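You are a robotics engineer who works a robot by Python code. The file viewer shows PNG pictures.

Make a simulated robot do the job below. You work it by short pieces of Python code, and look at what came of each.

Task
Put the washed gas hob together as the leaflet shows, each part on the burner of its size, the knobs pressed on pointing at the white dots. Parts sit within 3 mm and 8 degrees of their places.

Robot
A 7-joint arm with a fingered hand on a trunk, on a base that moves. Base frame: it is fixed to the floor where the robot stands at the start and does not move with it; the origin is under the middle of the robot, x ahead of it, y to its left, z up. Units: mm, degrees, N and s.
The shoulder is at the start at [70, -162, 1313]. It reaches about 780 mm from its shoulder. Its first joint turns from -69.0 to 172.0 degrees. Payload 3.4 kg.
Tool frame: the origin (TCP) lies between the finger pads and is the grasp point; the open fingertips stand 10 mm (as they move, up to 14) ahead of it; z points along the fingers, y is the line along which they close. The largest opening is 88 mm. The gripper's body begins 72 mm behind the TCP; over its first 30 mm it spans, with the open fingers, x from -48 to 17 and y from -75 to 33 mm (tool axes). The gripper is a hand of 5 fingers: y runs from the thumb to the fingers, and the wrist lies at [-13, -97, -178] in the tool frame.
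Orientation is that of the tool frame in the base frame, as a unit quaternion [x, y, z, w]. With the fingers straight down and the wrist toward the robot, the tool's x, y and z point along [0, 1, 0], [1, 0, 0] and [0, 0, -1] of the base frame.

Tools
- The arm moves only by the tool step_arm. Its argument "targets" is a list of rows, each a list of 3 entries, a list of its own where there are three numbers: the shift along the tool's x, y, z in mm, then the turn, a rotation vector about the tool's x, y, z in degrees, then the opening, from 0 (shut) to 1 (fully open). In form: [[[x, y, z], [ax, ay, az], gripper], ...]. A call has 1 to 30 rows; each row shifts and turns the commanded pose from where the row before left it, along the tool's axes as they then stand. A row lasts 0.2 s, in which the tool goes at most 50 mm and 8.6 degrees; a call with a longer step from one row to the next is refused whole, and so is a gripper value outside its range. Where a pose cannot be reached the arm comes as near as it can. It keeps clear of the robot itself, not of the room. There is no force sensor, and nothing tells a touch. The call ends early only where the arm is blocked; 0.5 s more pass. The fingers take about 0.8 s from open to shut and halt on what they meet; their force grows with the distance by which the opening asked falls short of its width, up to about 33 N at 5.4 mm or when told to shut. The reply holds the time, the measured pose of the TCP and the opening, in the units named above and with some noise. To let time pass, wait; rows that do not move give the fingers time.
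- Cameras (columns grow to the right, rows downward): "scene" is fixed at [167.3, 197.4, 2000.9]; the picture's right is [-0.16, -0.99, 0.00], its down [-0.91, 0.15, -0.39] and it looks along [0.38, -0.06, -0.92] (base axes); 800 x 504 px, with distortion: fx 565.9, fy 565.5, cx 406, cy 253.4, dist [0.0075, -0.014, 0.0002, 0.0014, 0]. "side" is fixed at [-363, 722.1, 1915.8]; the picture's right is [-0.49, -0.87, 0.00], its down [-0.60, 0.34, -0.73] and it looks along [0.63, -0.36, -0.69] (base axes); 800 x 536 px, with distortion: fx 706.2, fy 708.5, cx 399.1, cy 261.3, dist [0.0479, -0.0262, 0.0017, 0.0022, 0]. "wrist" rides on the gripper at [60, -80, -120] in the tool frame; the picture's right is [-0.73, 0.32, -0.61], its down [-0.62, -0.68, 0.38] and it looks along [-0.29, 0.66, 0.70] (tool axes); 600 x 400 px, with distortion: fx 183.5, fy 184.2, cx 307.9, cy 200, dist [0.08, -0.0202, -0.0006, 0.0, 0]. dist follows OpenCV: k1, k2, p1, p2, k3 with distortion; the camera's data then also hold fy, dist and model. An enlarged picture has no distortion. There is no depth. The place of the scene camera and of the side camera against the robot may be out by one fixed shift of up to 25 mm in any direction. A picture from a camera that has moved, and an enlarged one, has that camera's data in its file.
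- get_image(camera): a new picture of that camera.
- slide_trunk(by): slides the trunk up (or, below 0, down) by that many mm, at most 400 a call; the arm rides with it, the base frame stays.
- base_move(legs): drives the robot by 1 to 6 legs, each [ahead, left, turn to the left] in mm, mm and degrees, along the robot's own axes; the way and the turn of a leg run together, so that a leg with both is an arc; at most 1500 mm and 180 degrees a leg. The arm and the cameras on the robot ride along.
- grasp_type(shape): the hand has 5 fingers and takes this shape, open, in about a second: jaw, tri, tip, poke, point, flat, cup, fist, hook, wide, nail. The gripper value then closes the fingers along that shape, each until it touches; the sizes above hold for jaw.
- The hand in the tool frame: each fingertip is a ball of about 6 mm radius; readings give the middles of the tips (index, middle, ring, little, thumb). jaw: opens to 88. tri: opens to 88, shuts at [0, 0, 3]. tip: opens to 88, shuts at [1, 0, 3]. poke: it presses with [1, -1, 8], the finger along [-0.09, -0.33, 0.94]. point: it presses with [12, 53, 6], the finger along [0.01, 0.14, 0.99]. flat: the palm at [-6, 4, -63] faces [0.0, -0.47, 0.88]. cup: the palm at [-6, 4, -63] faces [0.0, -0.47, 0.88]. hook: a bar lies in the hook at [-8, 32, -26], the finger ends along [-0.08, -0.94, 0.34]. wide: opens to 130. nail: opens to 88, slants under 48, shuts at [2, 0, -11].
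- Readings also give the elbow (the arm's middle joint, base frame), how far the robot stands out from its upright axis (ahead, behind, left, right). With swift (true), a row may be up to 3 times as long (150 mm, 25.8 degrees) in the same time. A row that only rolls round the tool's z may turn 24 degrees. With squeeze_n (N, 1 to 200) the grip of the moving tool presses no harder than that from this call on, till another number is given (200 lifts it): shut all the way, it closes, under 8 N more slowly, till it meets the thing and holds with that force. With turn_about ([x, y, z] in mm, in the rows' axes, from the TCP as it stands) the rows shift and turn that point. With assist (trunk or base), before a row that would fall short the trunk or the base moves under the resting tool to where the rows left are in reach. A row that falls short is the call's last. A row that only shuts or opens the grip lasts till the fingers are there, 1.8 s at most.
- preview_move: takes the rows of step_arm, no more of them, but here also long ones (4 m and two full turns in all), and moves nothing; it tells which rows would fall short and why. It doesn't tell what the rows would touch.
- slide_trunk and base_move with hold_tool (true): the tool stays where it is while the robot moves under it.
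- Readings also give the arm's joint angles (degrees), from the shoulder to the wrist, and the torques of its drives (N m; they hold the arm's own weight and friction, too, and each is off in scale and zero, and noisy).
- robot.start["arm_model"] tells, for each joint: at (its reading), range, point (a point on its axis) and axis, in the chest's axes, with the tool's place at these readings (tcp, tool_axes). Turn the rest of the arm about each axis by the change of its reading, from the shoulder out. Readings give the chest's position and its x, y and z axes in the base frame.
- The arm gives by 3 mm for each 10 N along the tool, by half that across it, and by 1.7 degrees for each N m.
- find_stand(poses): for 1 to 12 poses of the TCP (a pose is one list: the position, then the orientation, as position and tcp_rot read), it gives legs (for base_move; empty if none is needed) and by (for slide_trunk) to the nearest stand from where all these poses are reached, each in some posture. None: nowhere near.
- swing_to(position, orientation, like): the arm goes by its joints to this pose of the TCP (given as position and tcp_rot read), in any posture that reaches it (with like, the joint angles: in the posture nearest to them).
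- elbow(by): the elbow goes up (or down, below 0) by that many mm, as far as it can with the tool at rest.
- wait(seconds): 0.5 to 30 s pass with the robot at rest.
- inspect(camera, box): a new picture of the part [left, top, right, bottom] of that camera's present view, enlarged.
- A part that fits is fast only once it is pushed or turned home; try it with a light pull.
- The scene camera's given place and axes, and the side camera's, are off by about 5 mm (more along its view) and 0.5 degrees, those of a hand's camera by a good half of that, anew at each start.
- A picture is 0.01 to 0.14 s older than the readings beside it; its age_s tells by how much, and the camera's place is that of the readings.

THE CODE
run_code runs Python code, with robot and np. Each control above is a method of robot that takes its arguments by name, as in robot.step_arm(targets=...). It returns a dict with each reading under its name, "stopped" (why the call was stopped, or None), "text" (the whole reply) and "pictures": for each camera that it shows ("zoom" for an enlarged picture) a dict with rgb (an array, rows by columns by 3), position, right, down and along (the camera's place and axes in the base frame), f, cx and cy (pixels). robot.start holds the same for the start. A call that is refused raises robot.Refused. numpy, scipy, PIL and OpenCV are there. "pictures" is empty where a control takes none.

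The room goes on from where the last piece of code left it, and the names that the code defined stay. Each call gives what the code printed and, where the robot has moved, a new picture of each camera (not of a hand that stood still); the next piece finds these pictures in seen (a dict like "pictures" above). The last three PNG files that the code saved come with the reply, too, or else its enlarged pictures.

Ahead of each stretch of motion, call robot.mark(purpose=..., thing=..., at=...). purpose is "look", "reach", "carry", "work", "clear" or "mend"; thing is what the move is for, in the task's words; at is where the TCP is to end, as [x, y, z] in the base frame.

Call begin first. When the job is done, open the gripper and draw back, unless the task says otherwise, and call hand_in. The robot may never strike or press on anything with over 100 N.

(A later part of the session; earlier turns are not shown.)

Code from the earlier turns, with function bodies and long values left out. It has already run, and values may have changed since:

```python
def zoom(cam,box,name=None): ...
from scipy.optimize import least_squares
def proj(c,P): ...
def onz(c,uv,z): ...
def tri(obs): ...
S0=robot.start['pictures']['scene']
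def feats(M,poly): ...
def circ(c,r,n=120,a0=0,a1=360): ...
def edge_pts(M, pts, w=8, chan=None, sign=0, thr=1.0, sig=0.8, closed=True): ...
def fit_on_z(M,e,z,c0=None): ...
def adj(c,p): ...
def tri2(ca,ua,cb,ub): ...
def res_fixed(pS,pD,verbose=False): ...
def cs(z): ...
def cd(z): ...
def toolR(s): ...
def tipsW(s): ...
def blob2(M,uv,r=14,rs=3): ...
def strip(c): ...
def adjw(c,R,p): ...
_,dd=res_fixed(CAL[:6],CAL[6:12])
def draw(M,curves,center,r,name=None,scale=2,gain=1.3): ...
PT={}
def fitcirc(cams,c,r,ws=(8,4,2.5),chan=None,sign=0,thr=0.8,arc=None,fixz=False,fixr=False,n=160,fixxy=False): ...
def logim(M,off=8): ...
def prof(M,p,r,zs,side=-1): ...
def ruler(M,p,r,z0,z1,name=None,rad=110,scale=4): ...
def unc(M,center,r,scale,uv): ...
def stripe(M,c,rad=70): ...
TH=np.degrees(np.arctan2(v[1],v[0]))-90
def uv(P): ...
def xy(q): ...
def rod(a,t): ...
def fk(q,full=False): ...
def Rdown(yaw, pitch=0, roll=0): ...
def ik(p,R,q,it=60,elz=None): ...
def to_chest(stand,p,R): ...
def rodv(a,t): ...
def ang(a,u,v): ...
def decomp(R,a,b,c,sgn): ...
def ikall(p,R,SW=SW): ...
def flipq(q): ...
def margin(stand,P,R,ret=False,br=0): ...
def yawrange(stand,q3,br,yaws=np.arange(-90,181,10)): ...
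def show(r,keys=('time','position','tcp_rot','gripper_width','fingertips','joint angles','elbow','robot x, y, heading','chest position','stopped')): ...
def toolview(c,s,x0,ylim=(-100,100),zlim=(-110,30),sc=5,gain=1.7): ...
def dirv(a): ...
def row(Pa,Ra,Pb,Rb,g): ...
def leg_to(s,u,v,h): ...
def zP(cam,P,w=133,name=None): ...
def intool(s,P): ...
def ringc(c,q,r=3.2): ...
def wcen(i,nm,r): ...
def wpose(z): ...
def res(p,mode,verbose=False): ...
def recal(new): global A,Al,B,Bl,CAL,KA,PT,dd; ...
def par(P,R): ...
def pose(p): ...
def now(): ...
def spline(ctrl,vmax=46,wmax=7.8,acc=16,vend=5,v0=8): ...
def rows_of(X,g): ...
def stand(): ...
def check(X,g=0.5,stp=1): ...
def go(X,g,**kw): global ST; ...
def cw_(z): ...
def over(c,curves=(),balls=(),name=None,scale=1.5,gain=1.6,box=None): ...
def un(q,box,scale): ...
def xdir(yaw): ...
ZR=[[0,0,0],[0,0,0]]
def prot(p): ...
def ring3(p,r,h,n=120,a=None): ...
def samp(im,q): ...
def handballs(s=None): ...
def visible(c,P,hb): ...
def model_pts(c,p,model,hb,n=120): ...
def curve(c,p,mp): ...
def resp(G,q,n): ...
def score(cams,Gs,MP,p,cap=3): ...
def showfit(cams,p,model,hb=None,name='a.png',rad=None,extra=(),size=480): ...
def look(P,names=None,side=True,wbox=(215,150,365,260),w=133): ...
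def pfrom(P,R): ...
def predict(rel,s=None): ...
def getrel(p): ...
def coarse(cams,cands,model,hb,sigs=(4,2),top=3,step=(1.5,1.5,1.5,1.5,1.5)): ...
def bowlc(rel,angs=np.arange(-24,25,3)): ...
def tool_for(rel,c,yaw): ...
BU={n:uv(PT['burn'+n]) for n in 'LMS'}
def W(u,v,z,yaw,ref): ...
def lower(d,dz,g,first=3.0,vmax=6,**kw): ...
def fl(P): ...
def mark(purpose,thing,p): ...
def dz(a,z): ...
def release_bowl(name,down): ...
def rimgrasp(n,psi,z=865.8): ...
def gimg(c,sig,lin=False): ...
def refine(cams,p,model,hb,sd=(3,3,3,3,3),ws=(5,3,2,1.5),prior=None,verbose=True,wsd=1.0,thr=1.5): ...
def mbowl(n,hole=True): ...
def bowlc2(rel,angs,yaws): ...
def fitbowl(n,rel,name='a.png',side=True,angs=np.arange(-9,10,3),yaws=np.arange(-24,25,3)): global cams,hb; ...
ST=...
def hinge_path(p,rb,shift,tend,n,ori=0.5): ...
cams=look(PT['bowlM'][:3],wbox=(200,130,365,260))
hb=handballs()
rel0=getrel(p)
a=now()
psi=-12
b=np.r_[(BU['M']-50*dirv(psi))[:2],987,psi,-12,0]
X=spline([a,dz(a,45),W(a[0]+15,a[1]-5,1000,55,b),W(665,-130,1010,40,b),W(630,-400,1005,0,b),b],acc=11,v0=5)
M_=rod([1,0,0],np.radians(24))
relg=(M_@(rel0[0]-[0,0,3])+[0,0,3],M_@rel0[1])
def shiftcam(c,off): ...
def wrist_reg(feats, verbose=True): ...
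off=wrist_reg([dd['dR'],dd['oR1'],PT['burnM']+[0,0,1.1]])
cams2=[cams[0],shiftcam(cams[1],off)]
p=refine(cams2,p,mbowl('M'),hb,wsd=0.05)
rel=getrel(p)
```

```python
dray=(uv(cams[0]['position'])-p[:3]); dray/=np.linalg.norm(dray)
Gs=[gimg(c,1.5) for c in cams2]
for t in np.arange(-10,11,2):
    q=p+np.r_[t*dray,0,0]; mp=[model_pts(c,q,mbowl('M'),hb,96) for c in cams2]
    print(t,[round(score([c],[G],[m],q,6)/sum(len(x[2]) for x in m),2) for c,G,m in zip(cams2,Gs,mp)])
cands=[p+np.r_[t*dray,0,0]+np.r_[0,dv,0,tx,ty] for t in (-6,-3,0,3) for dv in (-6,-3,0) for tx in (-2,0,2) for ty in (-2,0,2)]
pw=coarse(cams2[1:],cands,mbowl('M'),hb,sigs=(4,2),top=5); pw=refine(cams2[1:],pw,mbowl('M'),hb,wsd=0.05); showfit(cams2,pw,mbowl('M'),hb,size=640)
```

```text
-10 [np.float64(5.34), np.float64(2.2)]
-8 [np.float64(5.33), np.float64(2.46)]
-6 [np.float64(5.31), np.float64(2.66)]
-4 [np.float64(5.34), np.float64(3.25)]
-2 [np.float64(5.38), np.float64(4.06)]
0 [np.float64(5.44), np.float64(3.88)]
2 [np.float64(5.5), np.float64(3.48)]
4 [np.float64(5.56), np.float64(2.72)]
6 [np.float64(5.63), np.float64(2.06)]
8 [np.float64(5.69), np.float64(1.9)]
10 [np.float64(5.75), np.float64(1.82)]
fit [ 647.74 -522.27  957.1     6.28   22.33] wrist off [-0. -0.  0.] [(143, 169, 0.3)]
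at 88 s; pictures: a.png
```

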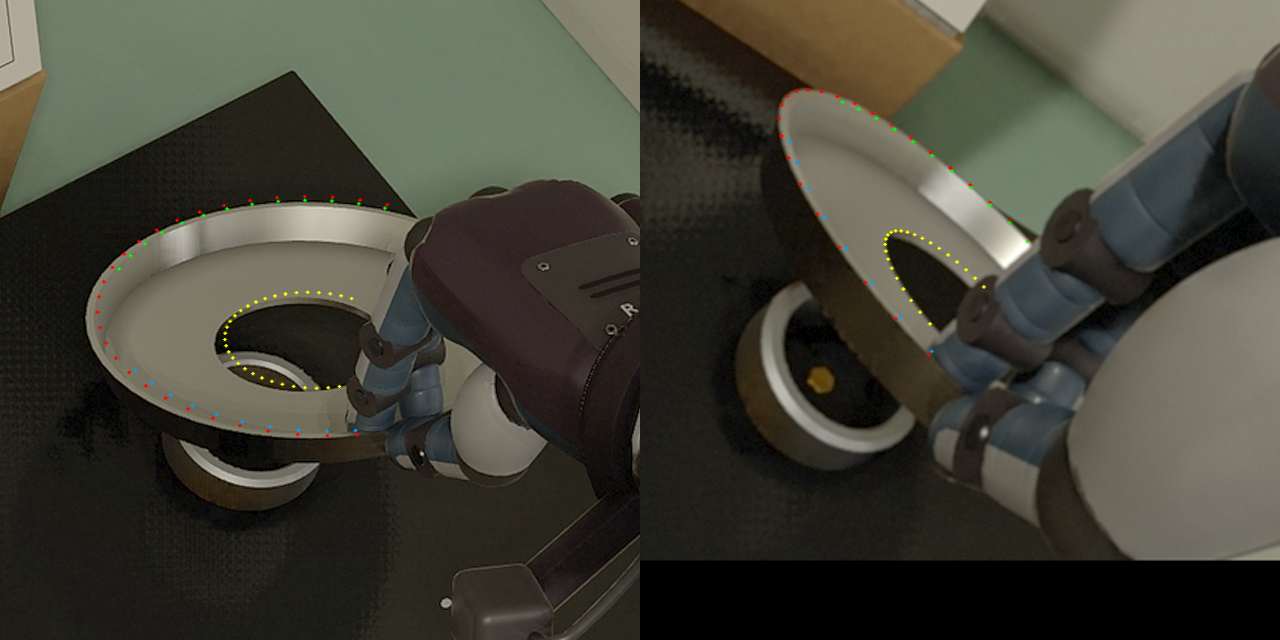

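```python
pm=(p+pw)/2; rel=getrel(pm); a=now()
def tool_tilt(rel,c,tilt,down_dir,yaw):
    n=xy(np.r_[np.sin(np.radians(tilt))*dirv(down_dir)[:2],np.cos(np.radians(tilt))])
    f=least_squares(lambda x:(Rdown(TH+yaw,*x)@rel[1][:,2]-n),[0,0]); R=Rdown(TH+yaw,*f.x)
    return np.r_[uv(xy(c)-R@rel[0]),yaw,f.x]
dd_=np.degrees(np.arctan2(-pm[3],pm[4])); print(dd_)
b=tool_tilt(rel,[*(BU['M']+3.5*dirv(dd_))[:2],907.7+54*np.sin(np.radians(19))-2.0],19,dd_,a[3]); print(a,b)
X=spline([a,np.r_[b[:2],(a[2]+b[2])/2,b[3:]],b],vmax=16,acc=12,v0=9,vend=5); print(len(X)-1)
r=go(X,0,squeeze_n=26)
pp=predict(rel); cams=look(xy(pp[:3])+[0,0,6],side=False,wbox=(190,120,365,270),w=150); hb=handballs(); cams[1]=shiftcam(cams[1],off)
p=coarse(cams,bowlc2(rel,np.arange(-6,7,3),np.arange(-15,16,3)),mbowl('M'),hb,sigs=(6,3,2)); p=refine(cams,p,mbowl('M'),hb,wsd=0.3); showfit(cams,p,mbowl('M'),hb,extra=[circ(PT['burnM']+[0,0,13.5],23,30)],size=640); print(pp,ring3(p,54,0)[:,2].min())
```

```text
-14.508560418121682
[ 604.21 -508.6   988.    -11.72  -11.29   -0.31] [ 608.91 -505.19  949.38  -11.72  -16.     -0.57]
4
t 89.4 at [ 609.03 -503.47  949.6   -11.36  -16.17   -0.75] err [ 0.12  1.71  0.22  0.36 -0.16 -0.17] w 0.0 q [-44.3, 49.2, 91.7, 46.7, 83.8, -58.4, -55.0]
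tips [[4.9, -7.3, -0.6], [-9.0, -12.0, -4.5], [15.7, 11.9, -7.2]]
fit [ 652.79 -519.43  920.94   11.3    20.57] wrist off [-0.03 -0.12  0.03] [(86, 189, 0.43), (44, 103, 0.68)]
[ 654.55 -515.33  923.65    4.47   18.29] 899.4424267766751
at 89 s; pictures: scene, wrist, side, a.png
```

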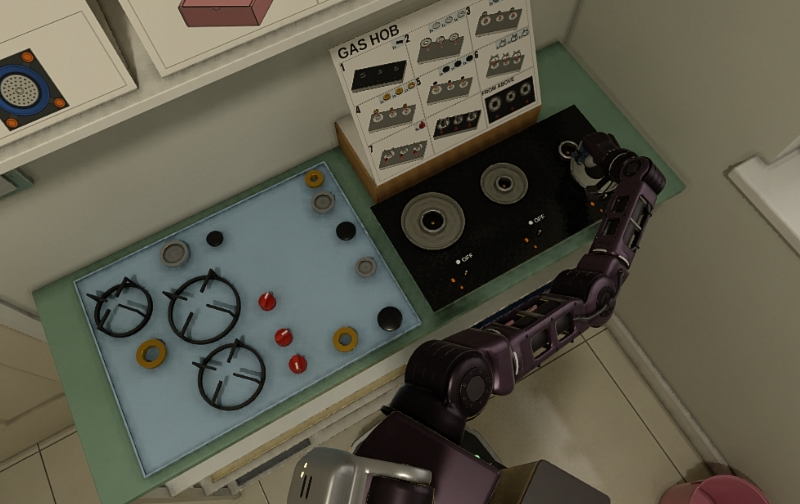

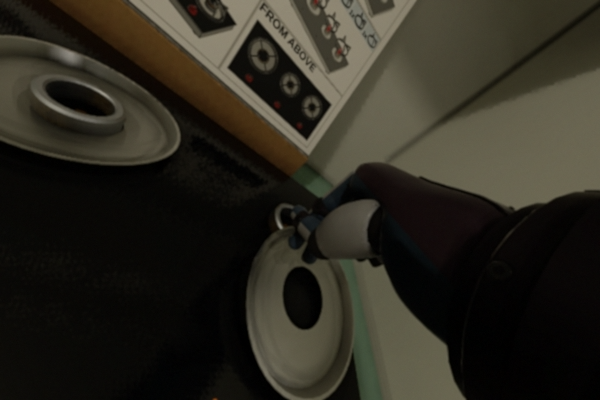

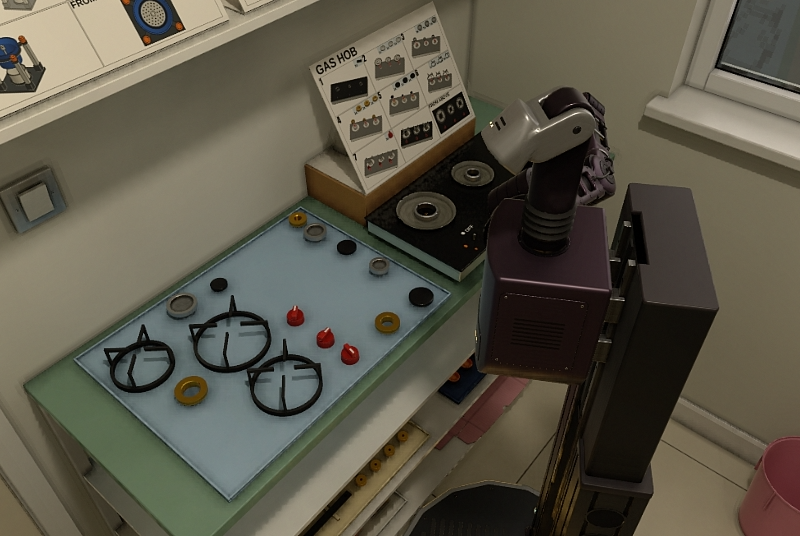

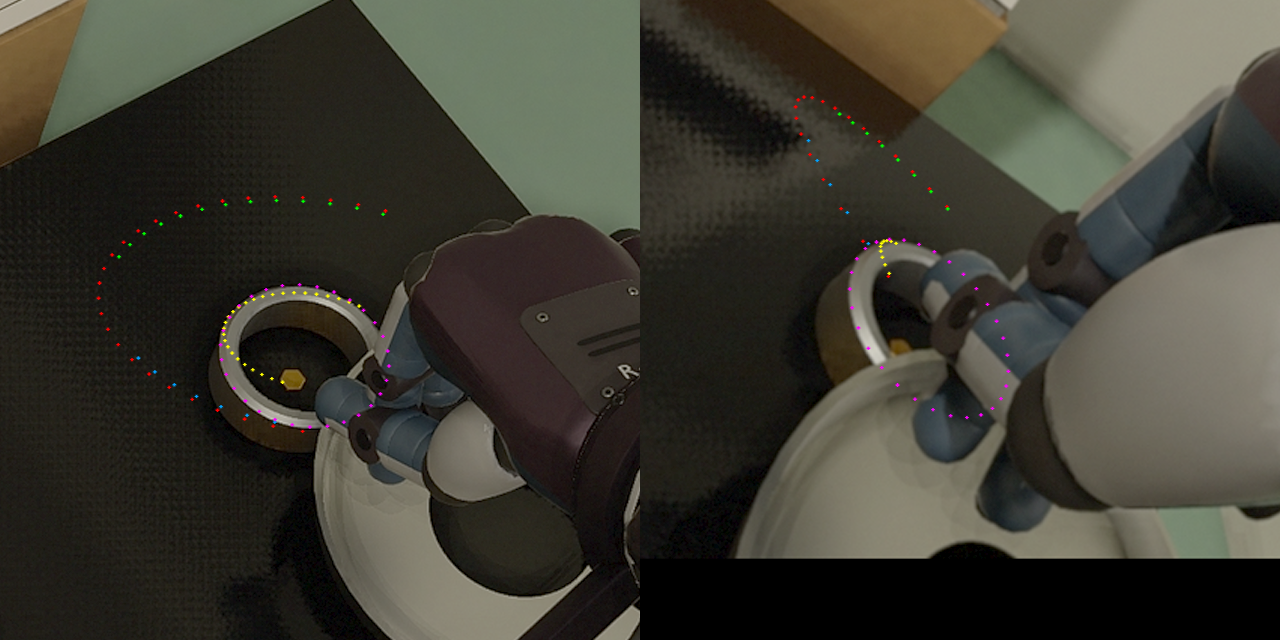

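```python
cams=look(xy([585,-535,920]),side=False,wbox=(200,200,400,400),w=133); hb=handballs(); cams[1]=shiftcam(cams[1],off)
w0=cw_(seen['wrist']) if 'wrist' in seen else None
c0=uv(onz(w0,(302,297),916)[0]); print(c0)
cands=[np.r_[c0[0]+du,c0[1]+dv,z,tx,ty] for du in (-3,3) for dv in (-3,3) for z in (914,918) for tx in (-4,0,4) for ty in (-10,-6,-2)]
p=coarse(cams,cands,mbowl('M'),hb,sigs=(6,3,2)); p=refine(cams,p,mbowl('M'),hb,wsd=0.3); showfit(cams,p,mbowl('M'),hb,size=640,extra=[circ(PT['spinM'],3,10)]); print(ring3(p,54,0)[:,2].min())
```

```text
[ 579.39 -536.42  916.  ]
fit [ 581.83 -536.38  915.93    2.45   -7.02] wrist off [-0.56 -0.25 -0.01] [(56, 61, 0.29), (226, 235, 0.36)]
908.9357922210918
at 89 s; pictures: a.png
```

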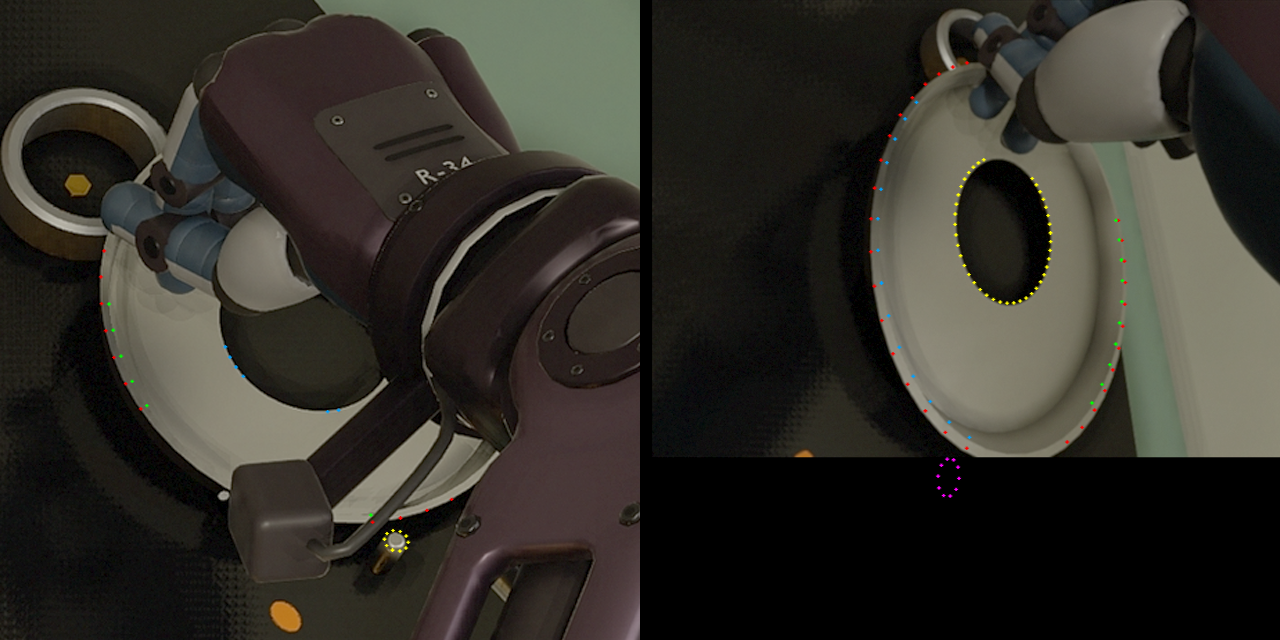

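```python
print('bucket',uv(onz(cs(S0),(725,490),250)[0]))
psi=12; pM=p.copy(); cpt=uv(ring3(pM,56.3,9,a=np.radians([psi]))[0]); print(cpt)
mark('mend','medium drip bowl',cpt)
x,y,hd=ST['robot x, y, heading']; c=uv([x,y,0]); lg=leg_to(ST,c[0],c[1]-150,hd-TH); print(lg)
r=robot.base_move(legs=[[lg[0],lg[1],0.0]],hold_tool=True); ST=r; show(r); print(stand())
ST=robot.wait(seconds=0.5); print(now())
cams=look(xy([585,-535,920]),side=True,wbox=(200,200,400,400),w=133); hb=handballs()
p=refine(cams,pM,mbowl('M'),hb,ws=(8,5,3,2)); showfit(cams,p,mbowl('M'),hb); print(wrist_reg([dd['oR1'],dd['oR2'],PT['burnS']+[0,0,1.1]]))
```

```text
bucket [-219.35 -633.88  250.  ]
[ 635.36 -525.21  932.08]
[-76.49513889418633, -129.02904217872478, 0.0]
time 93.0
position [747.9, -259.4, 949.7]
tcp_rot [0.643, 0.753, 0.103, 0.095]
gripper_width 0.0
fingertips [[4.9, -7.3, -0.6], [-9.0, -12.0, -4.5], [-20.6, -4.4, -54.6], [-30.4, -4.8, -58.2], [15.7, 11.9, -7.2]]
joint angles [-44.8, 27.0, 80.1, 100.8, 63.5, -56.0, -14.6]
elbow [358.0, -248.8, 1030.1]
robot x, y, heading [170.7, 42.2, 51.3]
chest position [171.4, 36.4, 1219.8]
stopped None
uvz [ 608.47 -506.36  949.7 ] yaw -11.54 z axis [ 15.79   1.89 -55.05]
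(np.float64(173.23005264306903), np.float64(-26.34898216780926), np.float64(30.71528528015091), np.float64(1219.8))
[ 608.38 -506.33  949.8   -11.54  -16.1    -0.63]
fit [ 582.09 -536.83  915.26    2.19   -7.1 ] wrist off [-1.36  0.38  1.7 ] [(58, 62, 0.23), (112, 225, 0.21), (222, 233, 0.43)]
wrist reg [-0.47 -0.17 -0.59] [ 0.03 -0.08]
[-0.47 -0.17 -0.59]
at 94 s; pictures: scene, wrist, side, a.png
```

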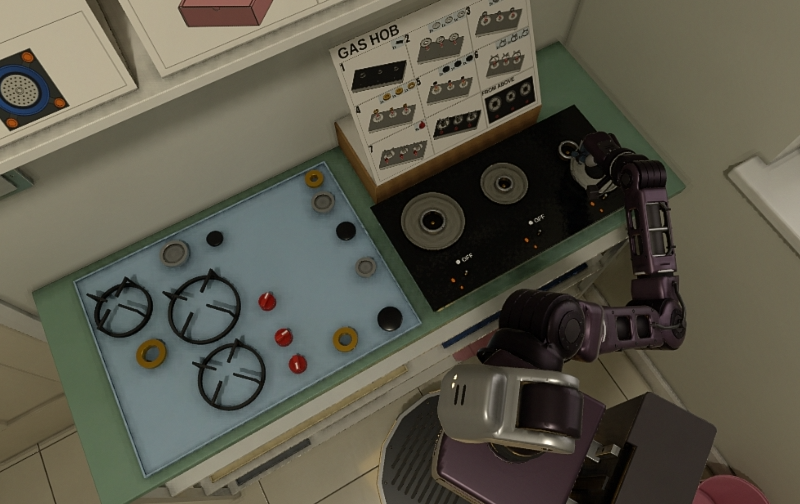

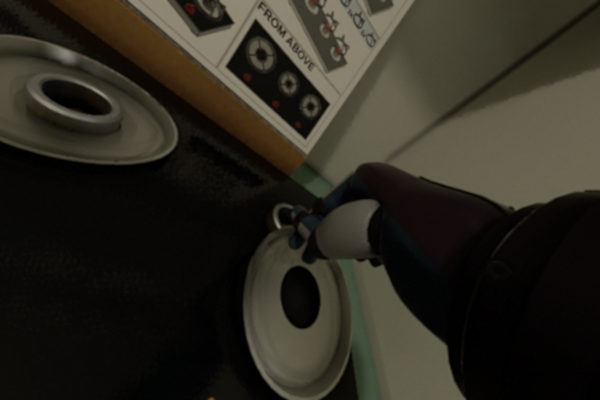

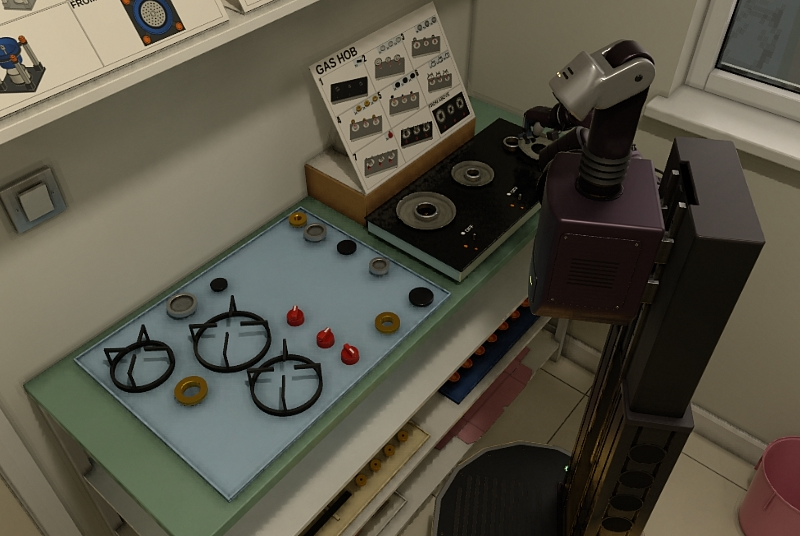

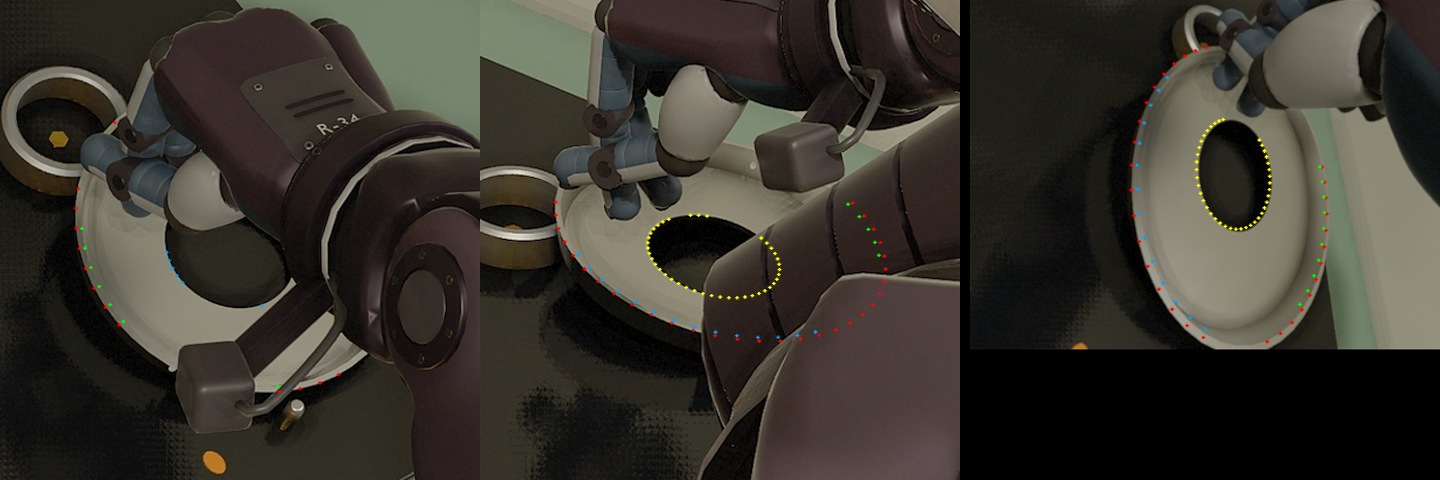

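```python
pM=p.copy(); psi=14; cpt=uv(ring3(pM,56.3,9,a=np.radians([psi]))[0])
gL=np.r_[(cpt+0.5*xdir(psi))[:2],cpt[2]+1.0,psi,3,0]; a=now(); mark('mend','medium drip bowl',gL)
X=spline([a,dz(a,18),np.r_[628,-521,972,8,-2,0],dz(gL,32),dz(gL,16),gL],vmax=20,wmax=6,acc=8,vend=3)
g=np.interp(np.arange(len(X)-1),[0,0.9,2],[0,0,0.2]); check(X,g); print(X)
r=go(rows_of(X,g)+[ZR+[0.2],ZR+[0.0]],None,squeeze_n=12); print(gL,r['joint torques'])
cams=look(xy([590,-535,930]),wbox=(130,190,365,380),w=133); hb=handballs(); p=refine(cams,pM,mbowl('M'),hb,ws=(10,6,3,2)); showfit(cams,p,mbowl('M'),hb); rel=getrel(p); print(rel[0],rel[1][:,2])
```

```text
rows 9 margins [18, 18, 17, 15, 12, 16, 20, 21, 22, 22]
every row is in reach
[[ 608.38 -506.33  949.8   -11.54  -16.1    -0.63]
 [ 609.95 -507.5   960.38   -9.98  -14.97   -0.58]
 [ 614.31 -510.69  966.8    -5.65  -11.84   -0.45]
 [ 618.98 -514.05  969.14   -1.05   -8.48   -0.31]
 [ 623.68 -517.31  969.7     3.55   -5.11   -0.17]
 [ 628.45 -520.32  969.      8.11   -1.69   -0.06]
 [ 633.36 -522.68  963.55   12.57    1.81   -0.  ]
 [ 634.95 -523.18  948.26   13.93    2.95    0.  ]
 [ 635.03 -523.2   937.83   14.      3.      0.  ]
 [ 635.03 -523.2   932.45   14.      3.      0.  ]]
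t 97.0 at [ 635.57 -522.66  933.3    14.18    3.18   -0.11] err  w 2.6 q [-49.4, 50.1, 74.7, 70.1, 83.2, -71.8, -44.0]
tips [[6.5, 7.5, 2.9], [-7.1, 6.8, 2.7], [0.0, -3.5, 2.2]]
[ 635.03 -523.2   932.45   14.      3.      0.  ] [-2.36, 8.99, 3.48, 1.41, 0.17, 0.29, -0.04]
fit [ 582.76 -536.52  915.31    1.56   -7.45] wrist off [1.16 0.16 1.15] [(222, 230, 0.21), (148, 286, 0.23), (232, 237, 0.4)]
[ -0.47 -53.51  20.99] [ 0.   -0.19 -0.98]
at 97 s; pictures: scene, wrist, side, a.png
```

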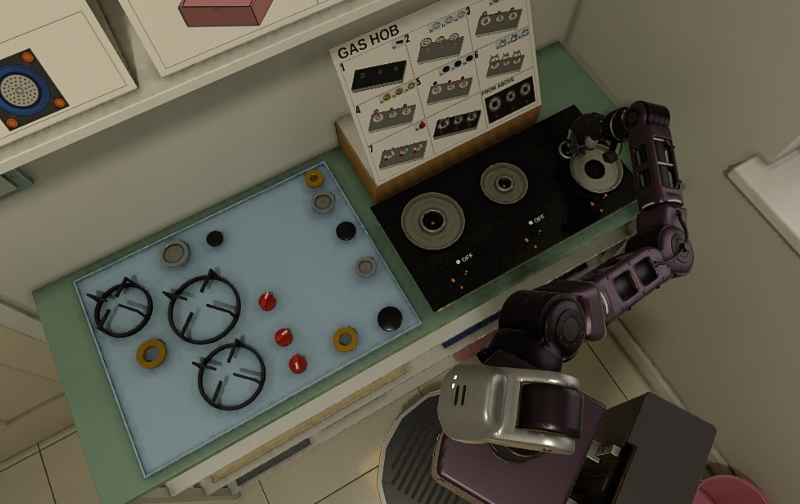

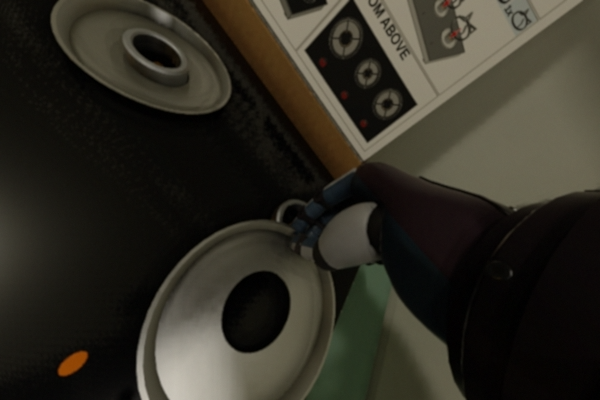

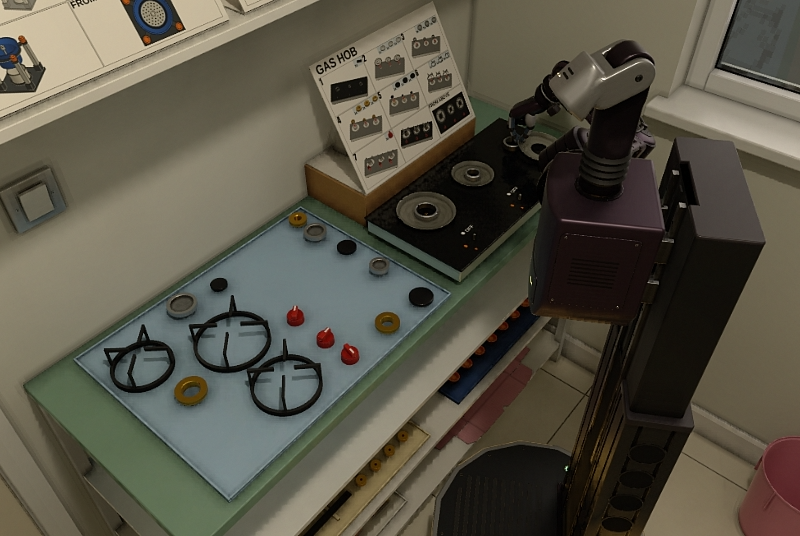

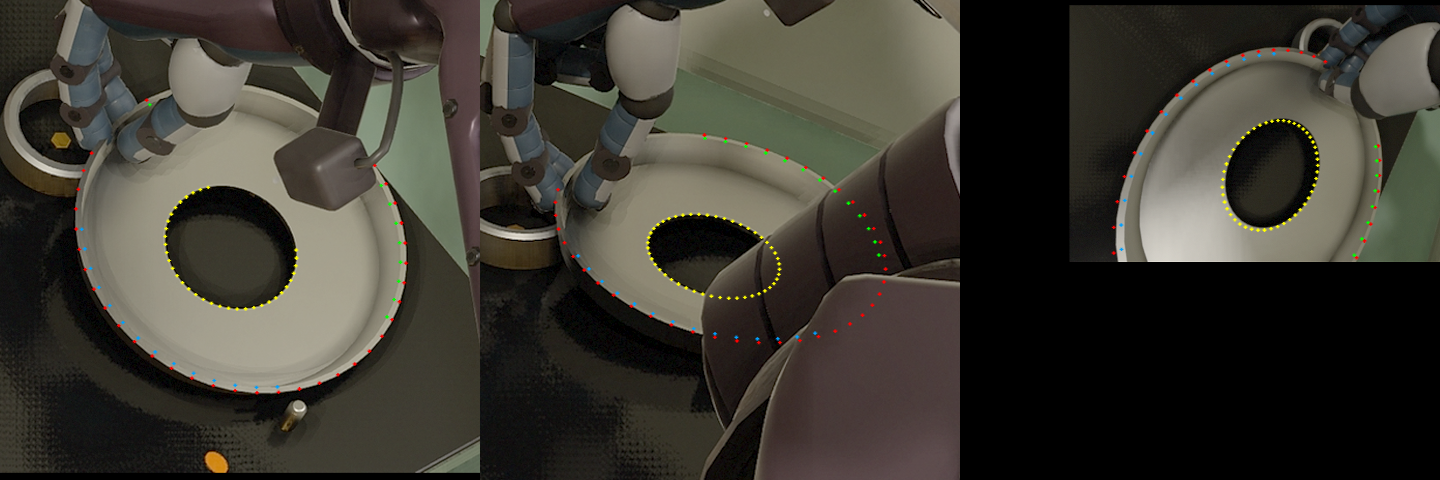

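```python
a=now(); b=np.r_[699.4,-503.6,952,14.2,-4,0]; mark('mend','medium drip bowl',[705,-502,921])
X=spline([a,a+np.r_[4,1,16,0,-5,0],np.r_[668,-513,953,14.2,-4,0],b],vmax=12,acc=5,v0=4,vend=3); check(X,0)
r=go(X,0,squeeze_n=12)
cams=look(xy([650,-516,930]),wbox=(130,190,365,380),w=133); hb=handballs()
p=coarse(cams,bowlc2(rel,np.arange(-6,7,3),np.arange(-12,13,3)),mbowl('M'),hb,sigs=(6,3,2)); p=refine(cams,p,mbowl('M'),hb); showfit(cams,p,mbowl('M'),hb); print(BU['M'])
```

```text
rows 8 margins [22, 21, 21, 22, 24, 25, 27, 28, 28]
every row is in reach
t 99.8 at [ 699.04 -504.78  950.9    14.03   -4.31   -0.07] err [-0.36 -1.18 -1.1  -0.17 -0.31 -0.07] w 0.6 q [-41.6, 55.2, 70.5, 66.2, 84.3, -67.3, -43.4]
tips [[7.4, 6.1, 3.3], [-7.7, 6.1, 3.6], [0.0, -3.5, 2.2]]
fit [ 649.53 -516.54  924.64    2.72  -17.56] wrist off [ 0.21 -0.65  1.93] [(201, 226, 0.29), (235, 287, 0.26), (238, 239, 0.32)]
[ 650.92 -516.33  907.7 ]
at 100 s; pictures: scene, wrist, side, a.png
```

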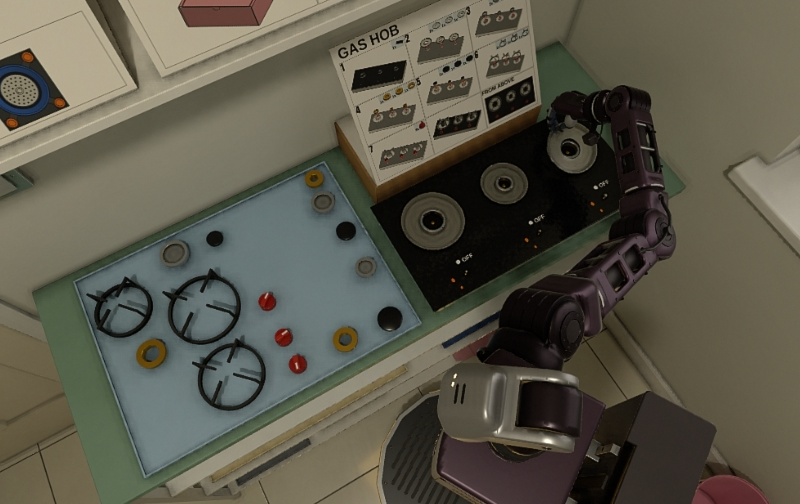

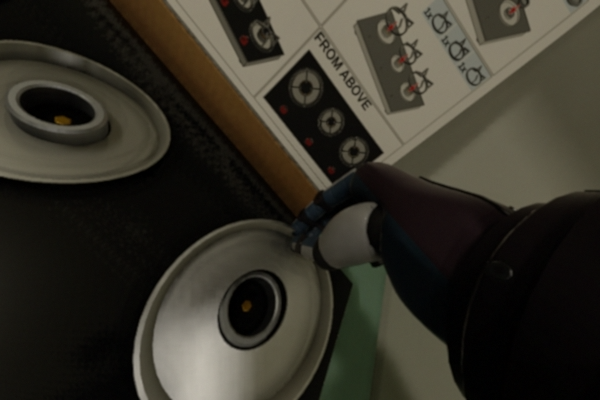

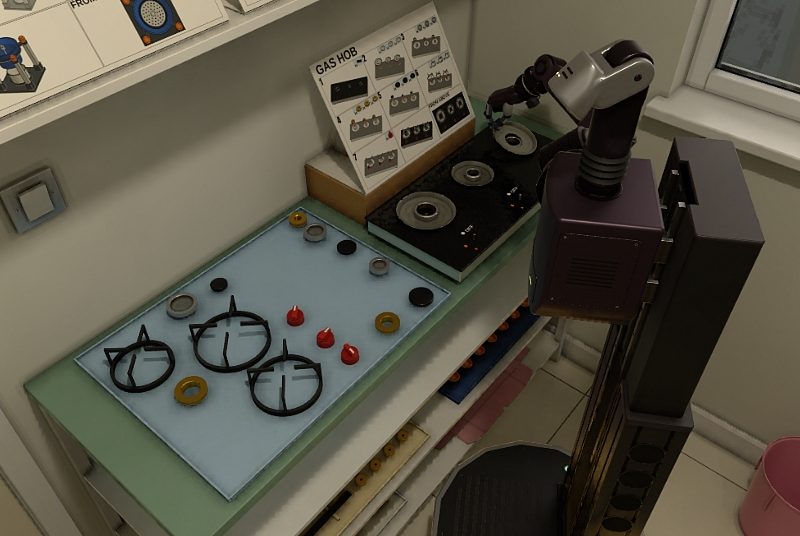

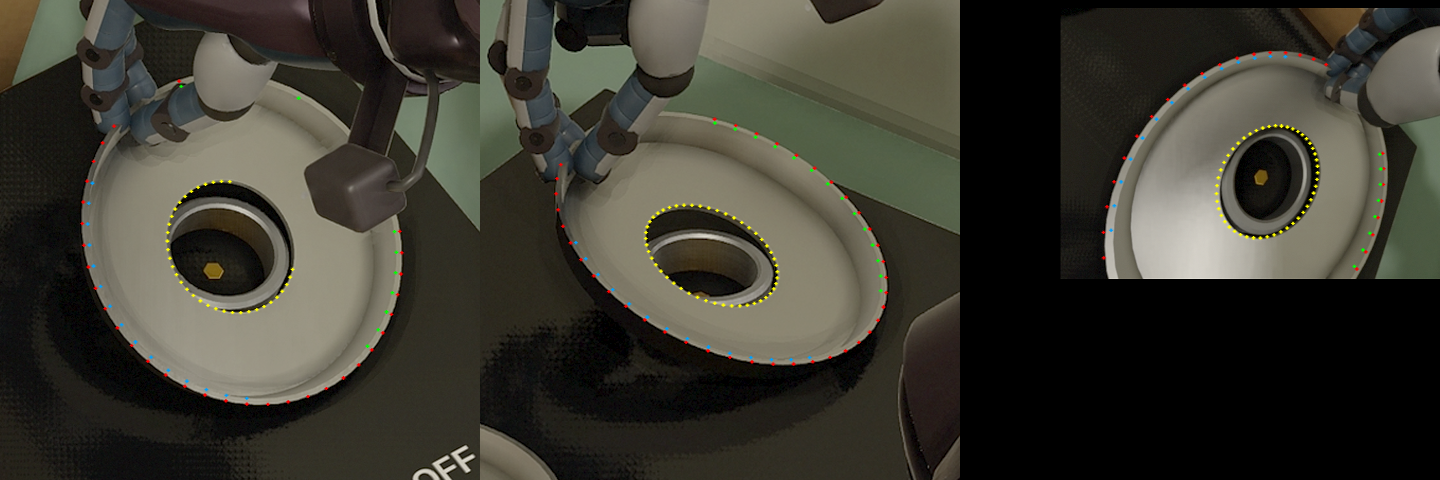

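```python
X=hinge_path(p,54,[-0.4,-0.1],0.6,6,ori=0.45); X=np.vstack([X[:1],X[2:]]); check(X,0)
r=go(X,0,squeeze_n=12); print(r['joint torques'])
cams=look(xy([652,-516,915]),wbox=(130,190,365,380),w=133); hb=handballs()
p=coarse(cams,[np.r_[BU['M'][:2],908+abs(t)*0.95,-t*0.15,t] for t in np.arange(-12,1,1.5)],mbowl('M',False),hb,sigs=(4,2)); p=refine(cams,p,mbowl('M',False),hb); showfit(cams,p,mbowl('M',False),hb); print(BU['M'])
```

```text
rows 6 margins [28, 29, 29, 27, 26, 24, 22]
every row is in reach
t 101.3 at [ 706.84 -504.51  919.5    14.05    3.6     0.7 ] err [ 0.23 -0.86  0.66  0.03  0.22  0.07] w 0.6 q [-37.6, 60.4, 60.1, 57.6, 83.5, -67.0, -43.2]
tips [[7.4, 6.1, 3.3], [-6.8, 6.9, 2.8], [0.0, -3.5, 2.2]]
[-0.37, 10.76, 2.85, 1.25, 0.17, 0.28, -0.01]
fit [ 651.54 -515.42  908.23   -0.17   -0.06] wrist off [ 0.09 -0.3   2.06] [(161, 197, 0.29), (153, 218, 0.27), (146, 160, 0.31)]
[ 650.92 -516.33  907.7 ]
at 101 s; pictures: scene, wrist, side, a.png
```

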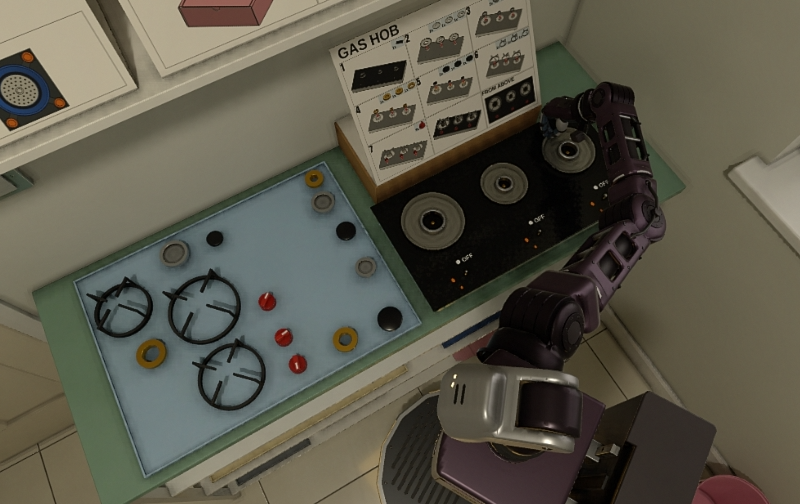

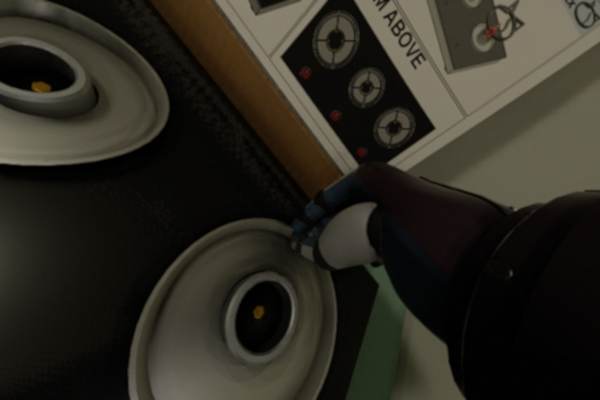

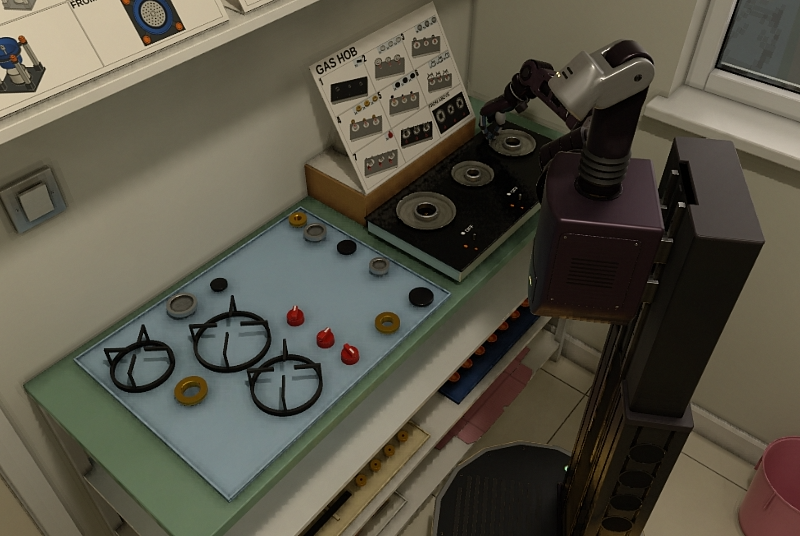

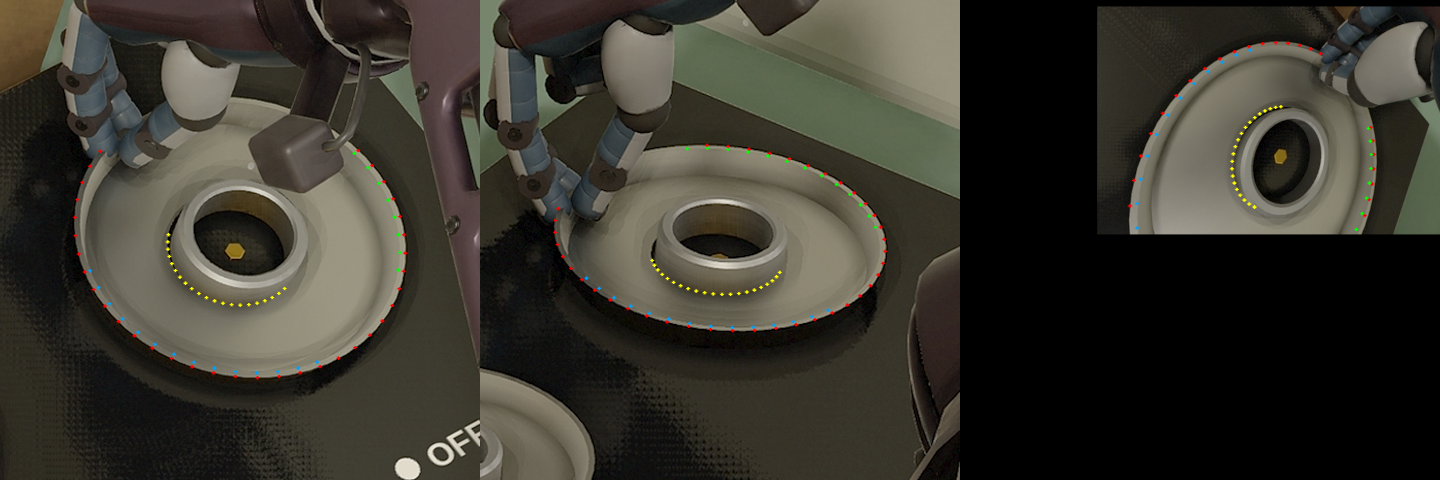

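```python
a=now(); mark('clear','medium drip bowl',dz(a,25))
X=np.array([a,dz(a,-0.3),dz(a,0.5),dz(a,4),dz(a,14)+np.r_[0,0,0,0,-1,0],dz(a,26)+np.r_[-2,0,0,0,-3,0]])
r=go(X,[0.18,0.18,0.2,0.2,0.2],squeeze_n=12)
RAD={'baseL':29.9,'baseM':25.9,'baseS':21.9,'crownL':28.9,'crownM':24.9,'crownS':20.9,'capL':25.85,'capM':21.85,'capS':17.85}
def gval(gap): return float(np.clip(gap/90.,0,1))
def rgrasp(n,yaw,below,ztip=4.0):
    c=uv(PT[n]); return np.r_[(c+1.0*xdir(yaw))[:2],c[2]-below+ztip,yaw,0,0]
b=rgrasp('baseS',55,5); a=now(); mark('reach','small burner base',b)
X=spline([a,W(a[0]-10,a[1]+25,985,15,b),W(680,-250,985,35,b),dz(b,95),dz(b,55),dz(b,25)]); g=np.interp(np.arange(len(X)-1),[1,7],[0.2,gval(44+16)]); check(X,g)
r=go(X,g,squeeze_n=12)
cams=look(PT['baseS'][:3]+[0,0,15],wbox=(215,170,365,320)); 
tp=tipsW(ST)[[0,1,4]]; ims=[over(c,[],tp-1.5*toolR(ST)[:,0],n+'.png',1.3) for c,n in zip(cams,'abc')]
```

```text
t 103.4 at [ 703.64 -502.78  944.5    14.08    0.37    0.71] err [-1.19  1.74 -1.    0.03 -0.23  0.01] w 18.5 q [-42.6, 59.1, 67.0, 62.7, 84.9, -68.0, -41.5]
tips [[7.0, 15.4, 3.0], [-7.5, 14.4, 4.3], [0.0, -15.1, 2.3]]
rows 15 margins [28, 28, 28, 26, 25, 26, 28, 26, 21, 17, 15, 14, 14, 17, 19, 20]
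every row is in reach
t 107.1 at [647.92   3.24 903.7   54.77   0.01   0.11] err [ 1.79  1.51  1.85 -0.23  0.01  0.11] w 57.6 q [-67.4, 118.0, 27.5, 123.9, 22.2, -28.5, 79.4]
tips [[7.0, 35.2, 3.9], [-6.6, 34.9, 3.8], [0.1, -35.7, 1.5]]
at 107 s; pictures: scene, wrist, side, a.png, b.png, c.png
```

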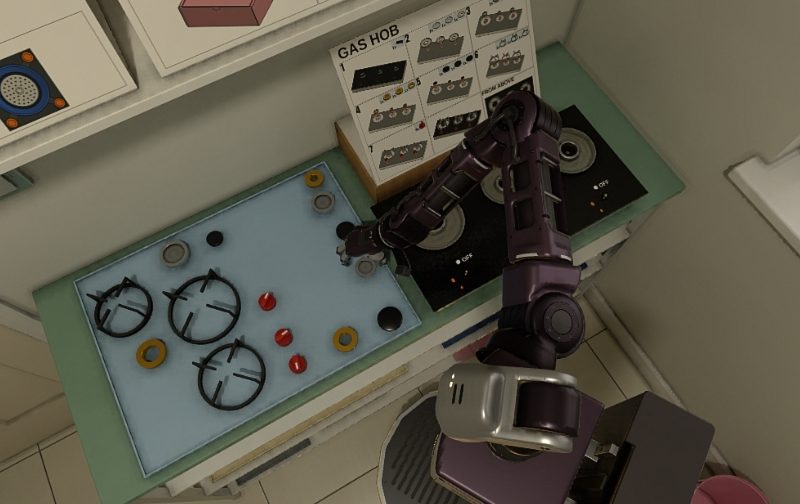

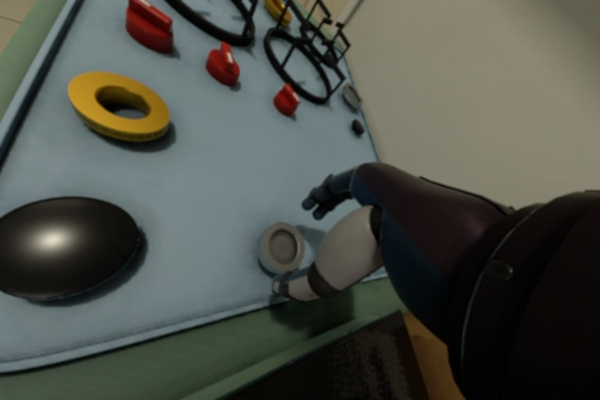

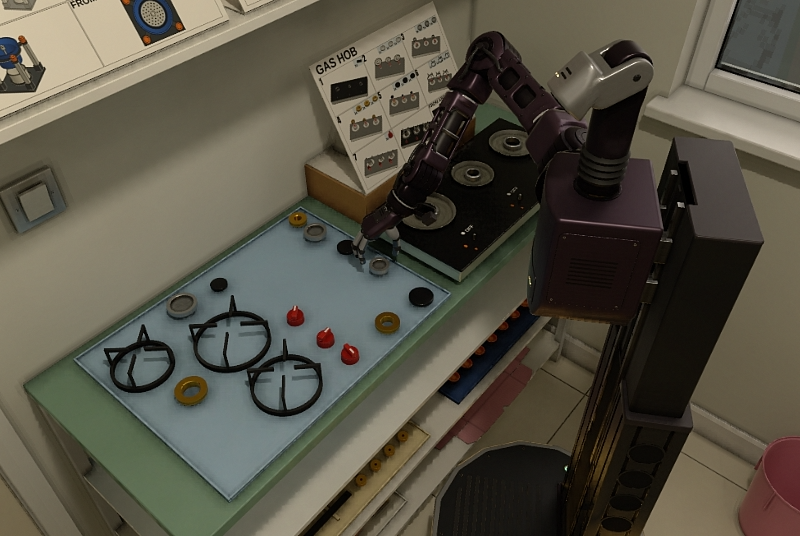

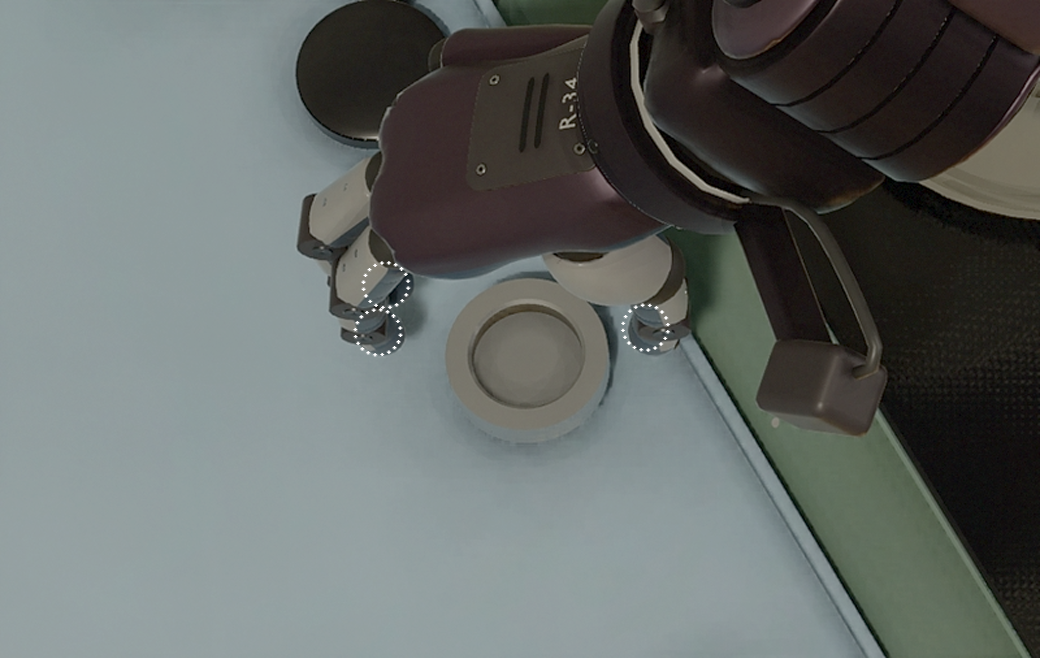

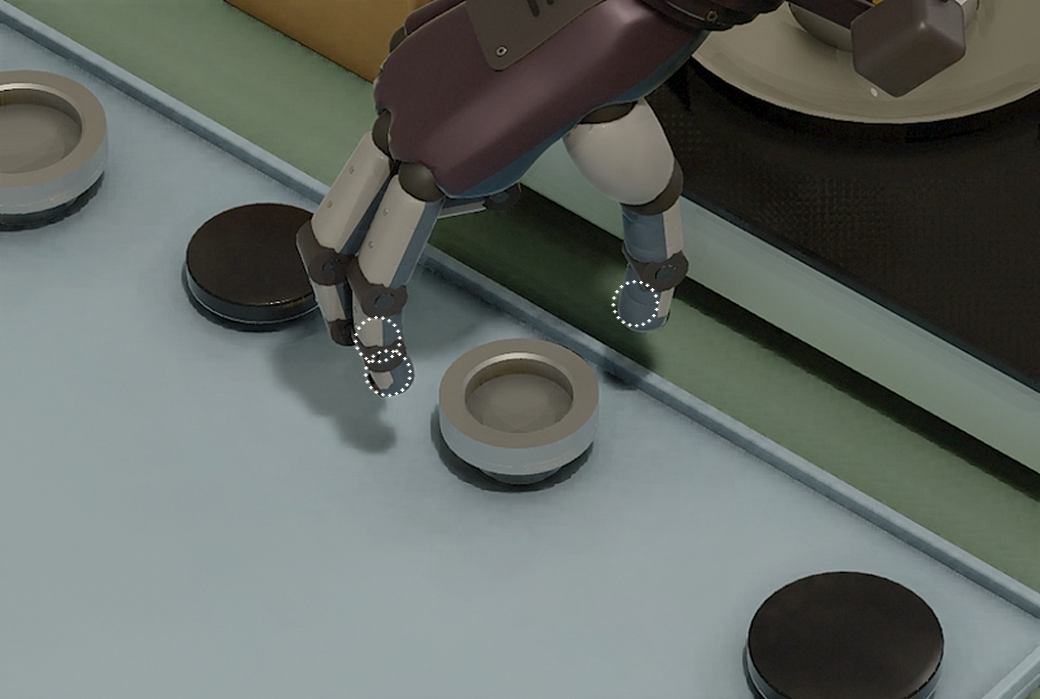

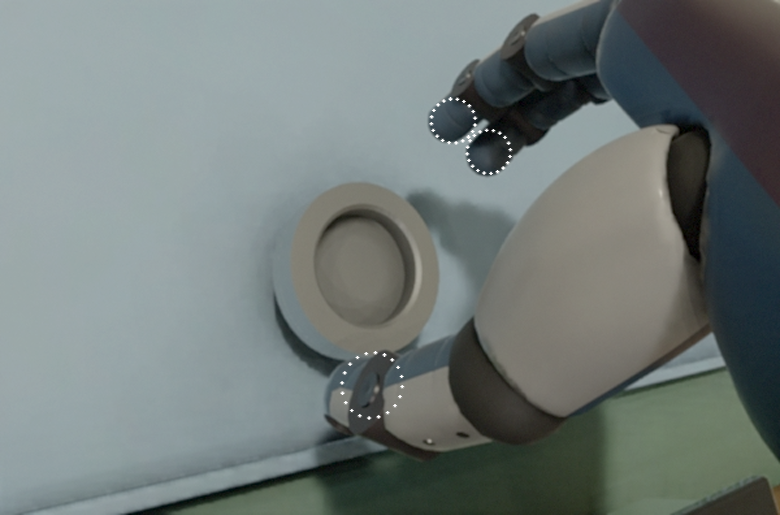

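```python
def mpart(n):
    R=RAD[n]
    if n[:4]=='base': return [(R,0,-1,1),(R-6.05,0,-1,1),(R,-10,-1,-0.3)]
    if n[:5]=='crown': return [(R,0,-1,1),(R-11.1,0,-1,1),(R,-10.3,-1,-0.3)]
    return [(R,0,-0.1,1),(R,-7.7,-1,-0.3)]
def fitpart(n,p0,name='a.png',side=True,search=2,extra=(),wsd=1.0,wbox=(225,175,345,310)):
    global cams,hb
    cams=look(xy(p0[:3]),side=side,wbox=wbox); hb=handballs(); m=mpart(n)
    if search:
        cands=[np.r_[p0[:3]+np.array(d)*search,p0[3:]] for d in [(0,0,0),(1,0,0),(-1,0,0),(0,1,0),(0,-1,0),(0,0,1),(0,0,-1)]]
        p0=coarse(cams[:-1],cands,m,hb,sigs=(3,1.5),top=2)
    p=refine(cams,p0,m,hb,ws=(6,4,2.5,1.5),wsd=wsd); showfit(cams,p,m,hb,name=name,extra=extra); return p
def close(sq,g): return go([ZR+[0.0]],None,squeeze_n=sq)
print(uv(ST['elbow']))
b=rgrasp('baseS',55,5,3); a=now(); g=gval(60)
X=spline([a,np.r_[b[:2],a[2]-10,b[3:]],dz(b,-0.7)],vmax=12,acc=6,vend=3,v0=5); check(X)
r=go(rows_of(X,g)+[ZR+[g],ZR+[0.0]],None,squeeze_n=10); print(b)
p=fitpart('baseS',np.r_[uv(PT['baseS']),0,0]); rel=getrel(p); print(uv(PT['baseS']),rel[0],rel[1][:,2])
```

```text
[ 582.93 -275.44 1254.2 ]
rows 4 margins [20, 20, 21, 22, 23]
every row is in reach
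t 110.5 at [645.44   1.18 874.5   55.35   0.13   0.1 ] err  w 37.3 q [-66.8, 130.6, 13.7, 121.0, -8.9, -27.3, 117.3]
tips [[6.4, 24.3, 2.4], [-6.8, 22.6, 3.1], [1.2, -26.1, 2.4]]
[646.13   1.73 875.85  55.     0.     0.  ]
fit [644.96  -0.87 878.08   0.23  -0.52] wrist off [-0.94 -0.17  0.78] [(137, 146, 0.29), (221, 242, 0.26), (125, 145, 0.24)]
[646.95   1.16 877.85] [-0.76 -1.96 -3.58] [ 0.01 -0.01 -1.  ]
at 110 s; pictures: scene, wrist, side, a.png
```

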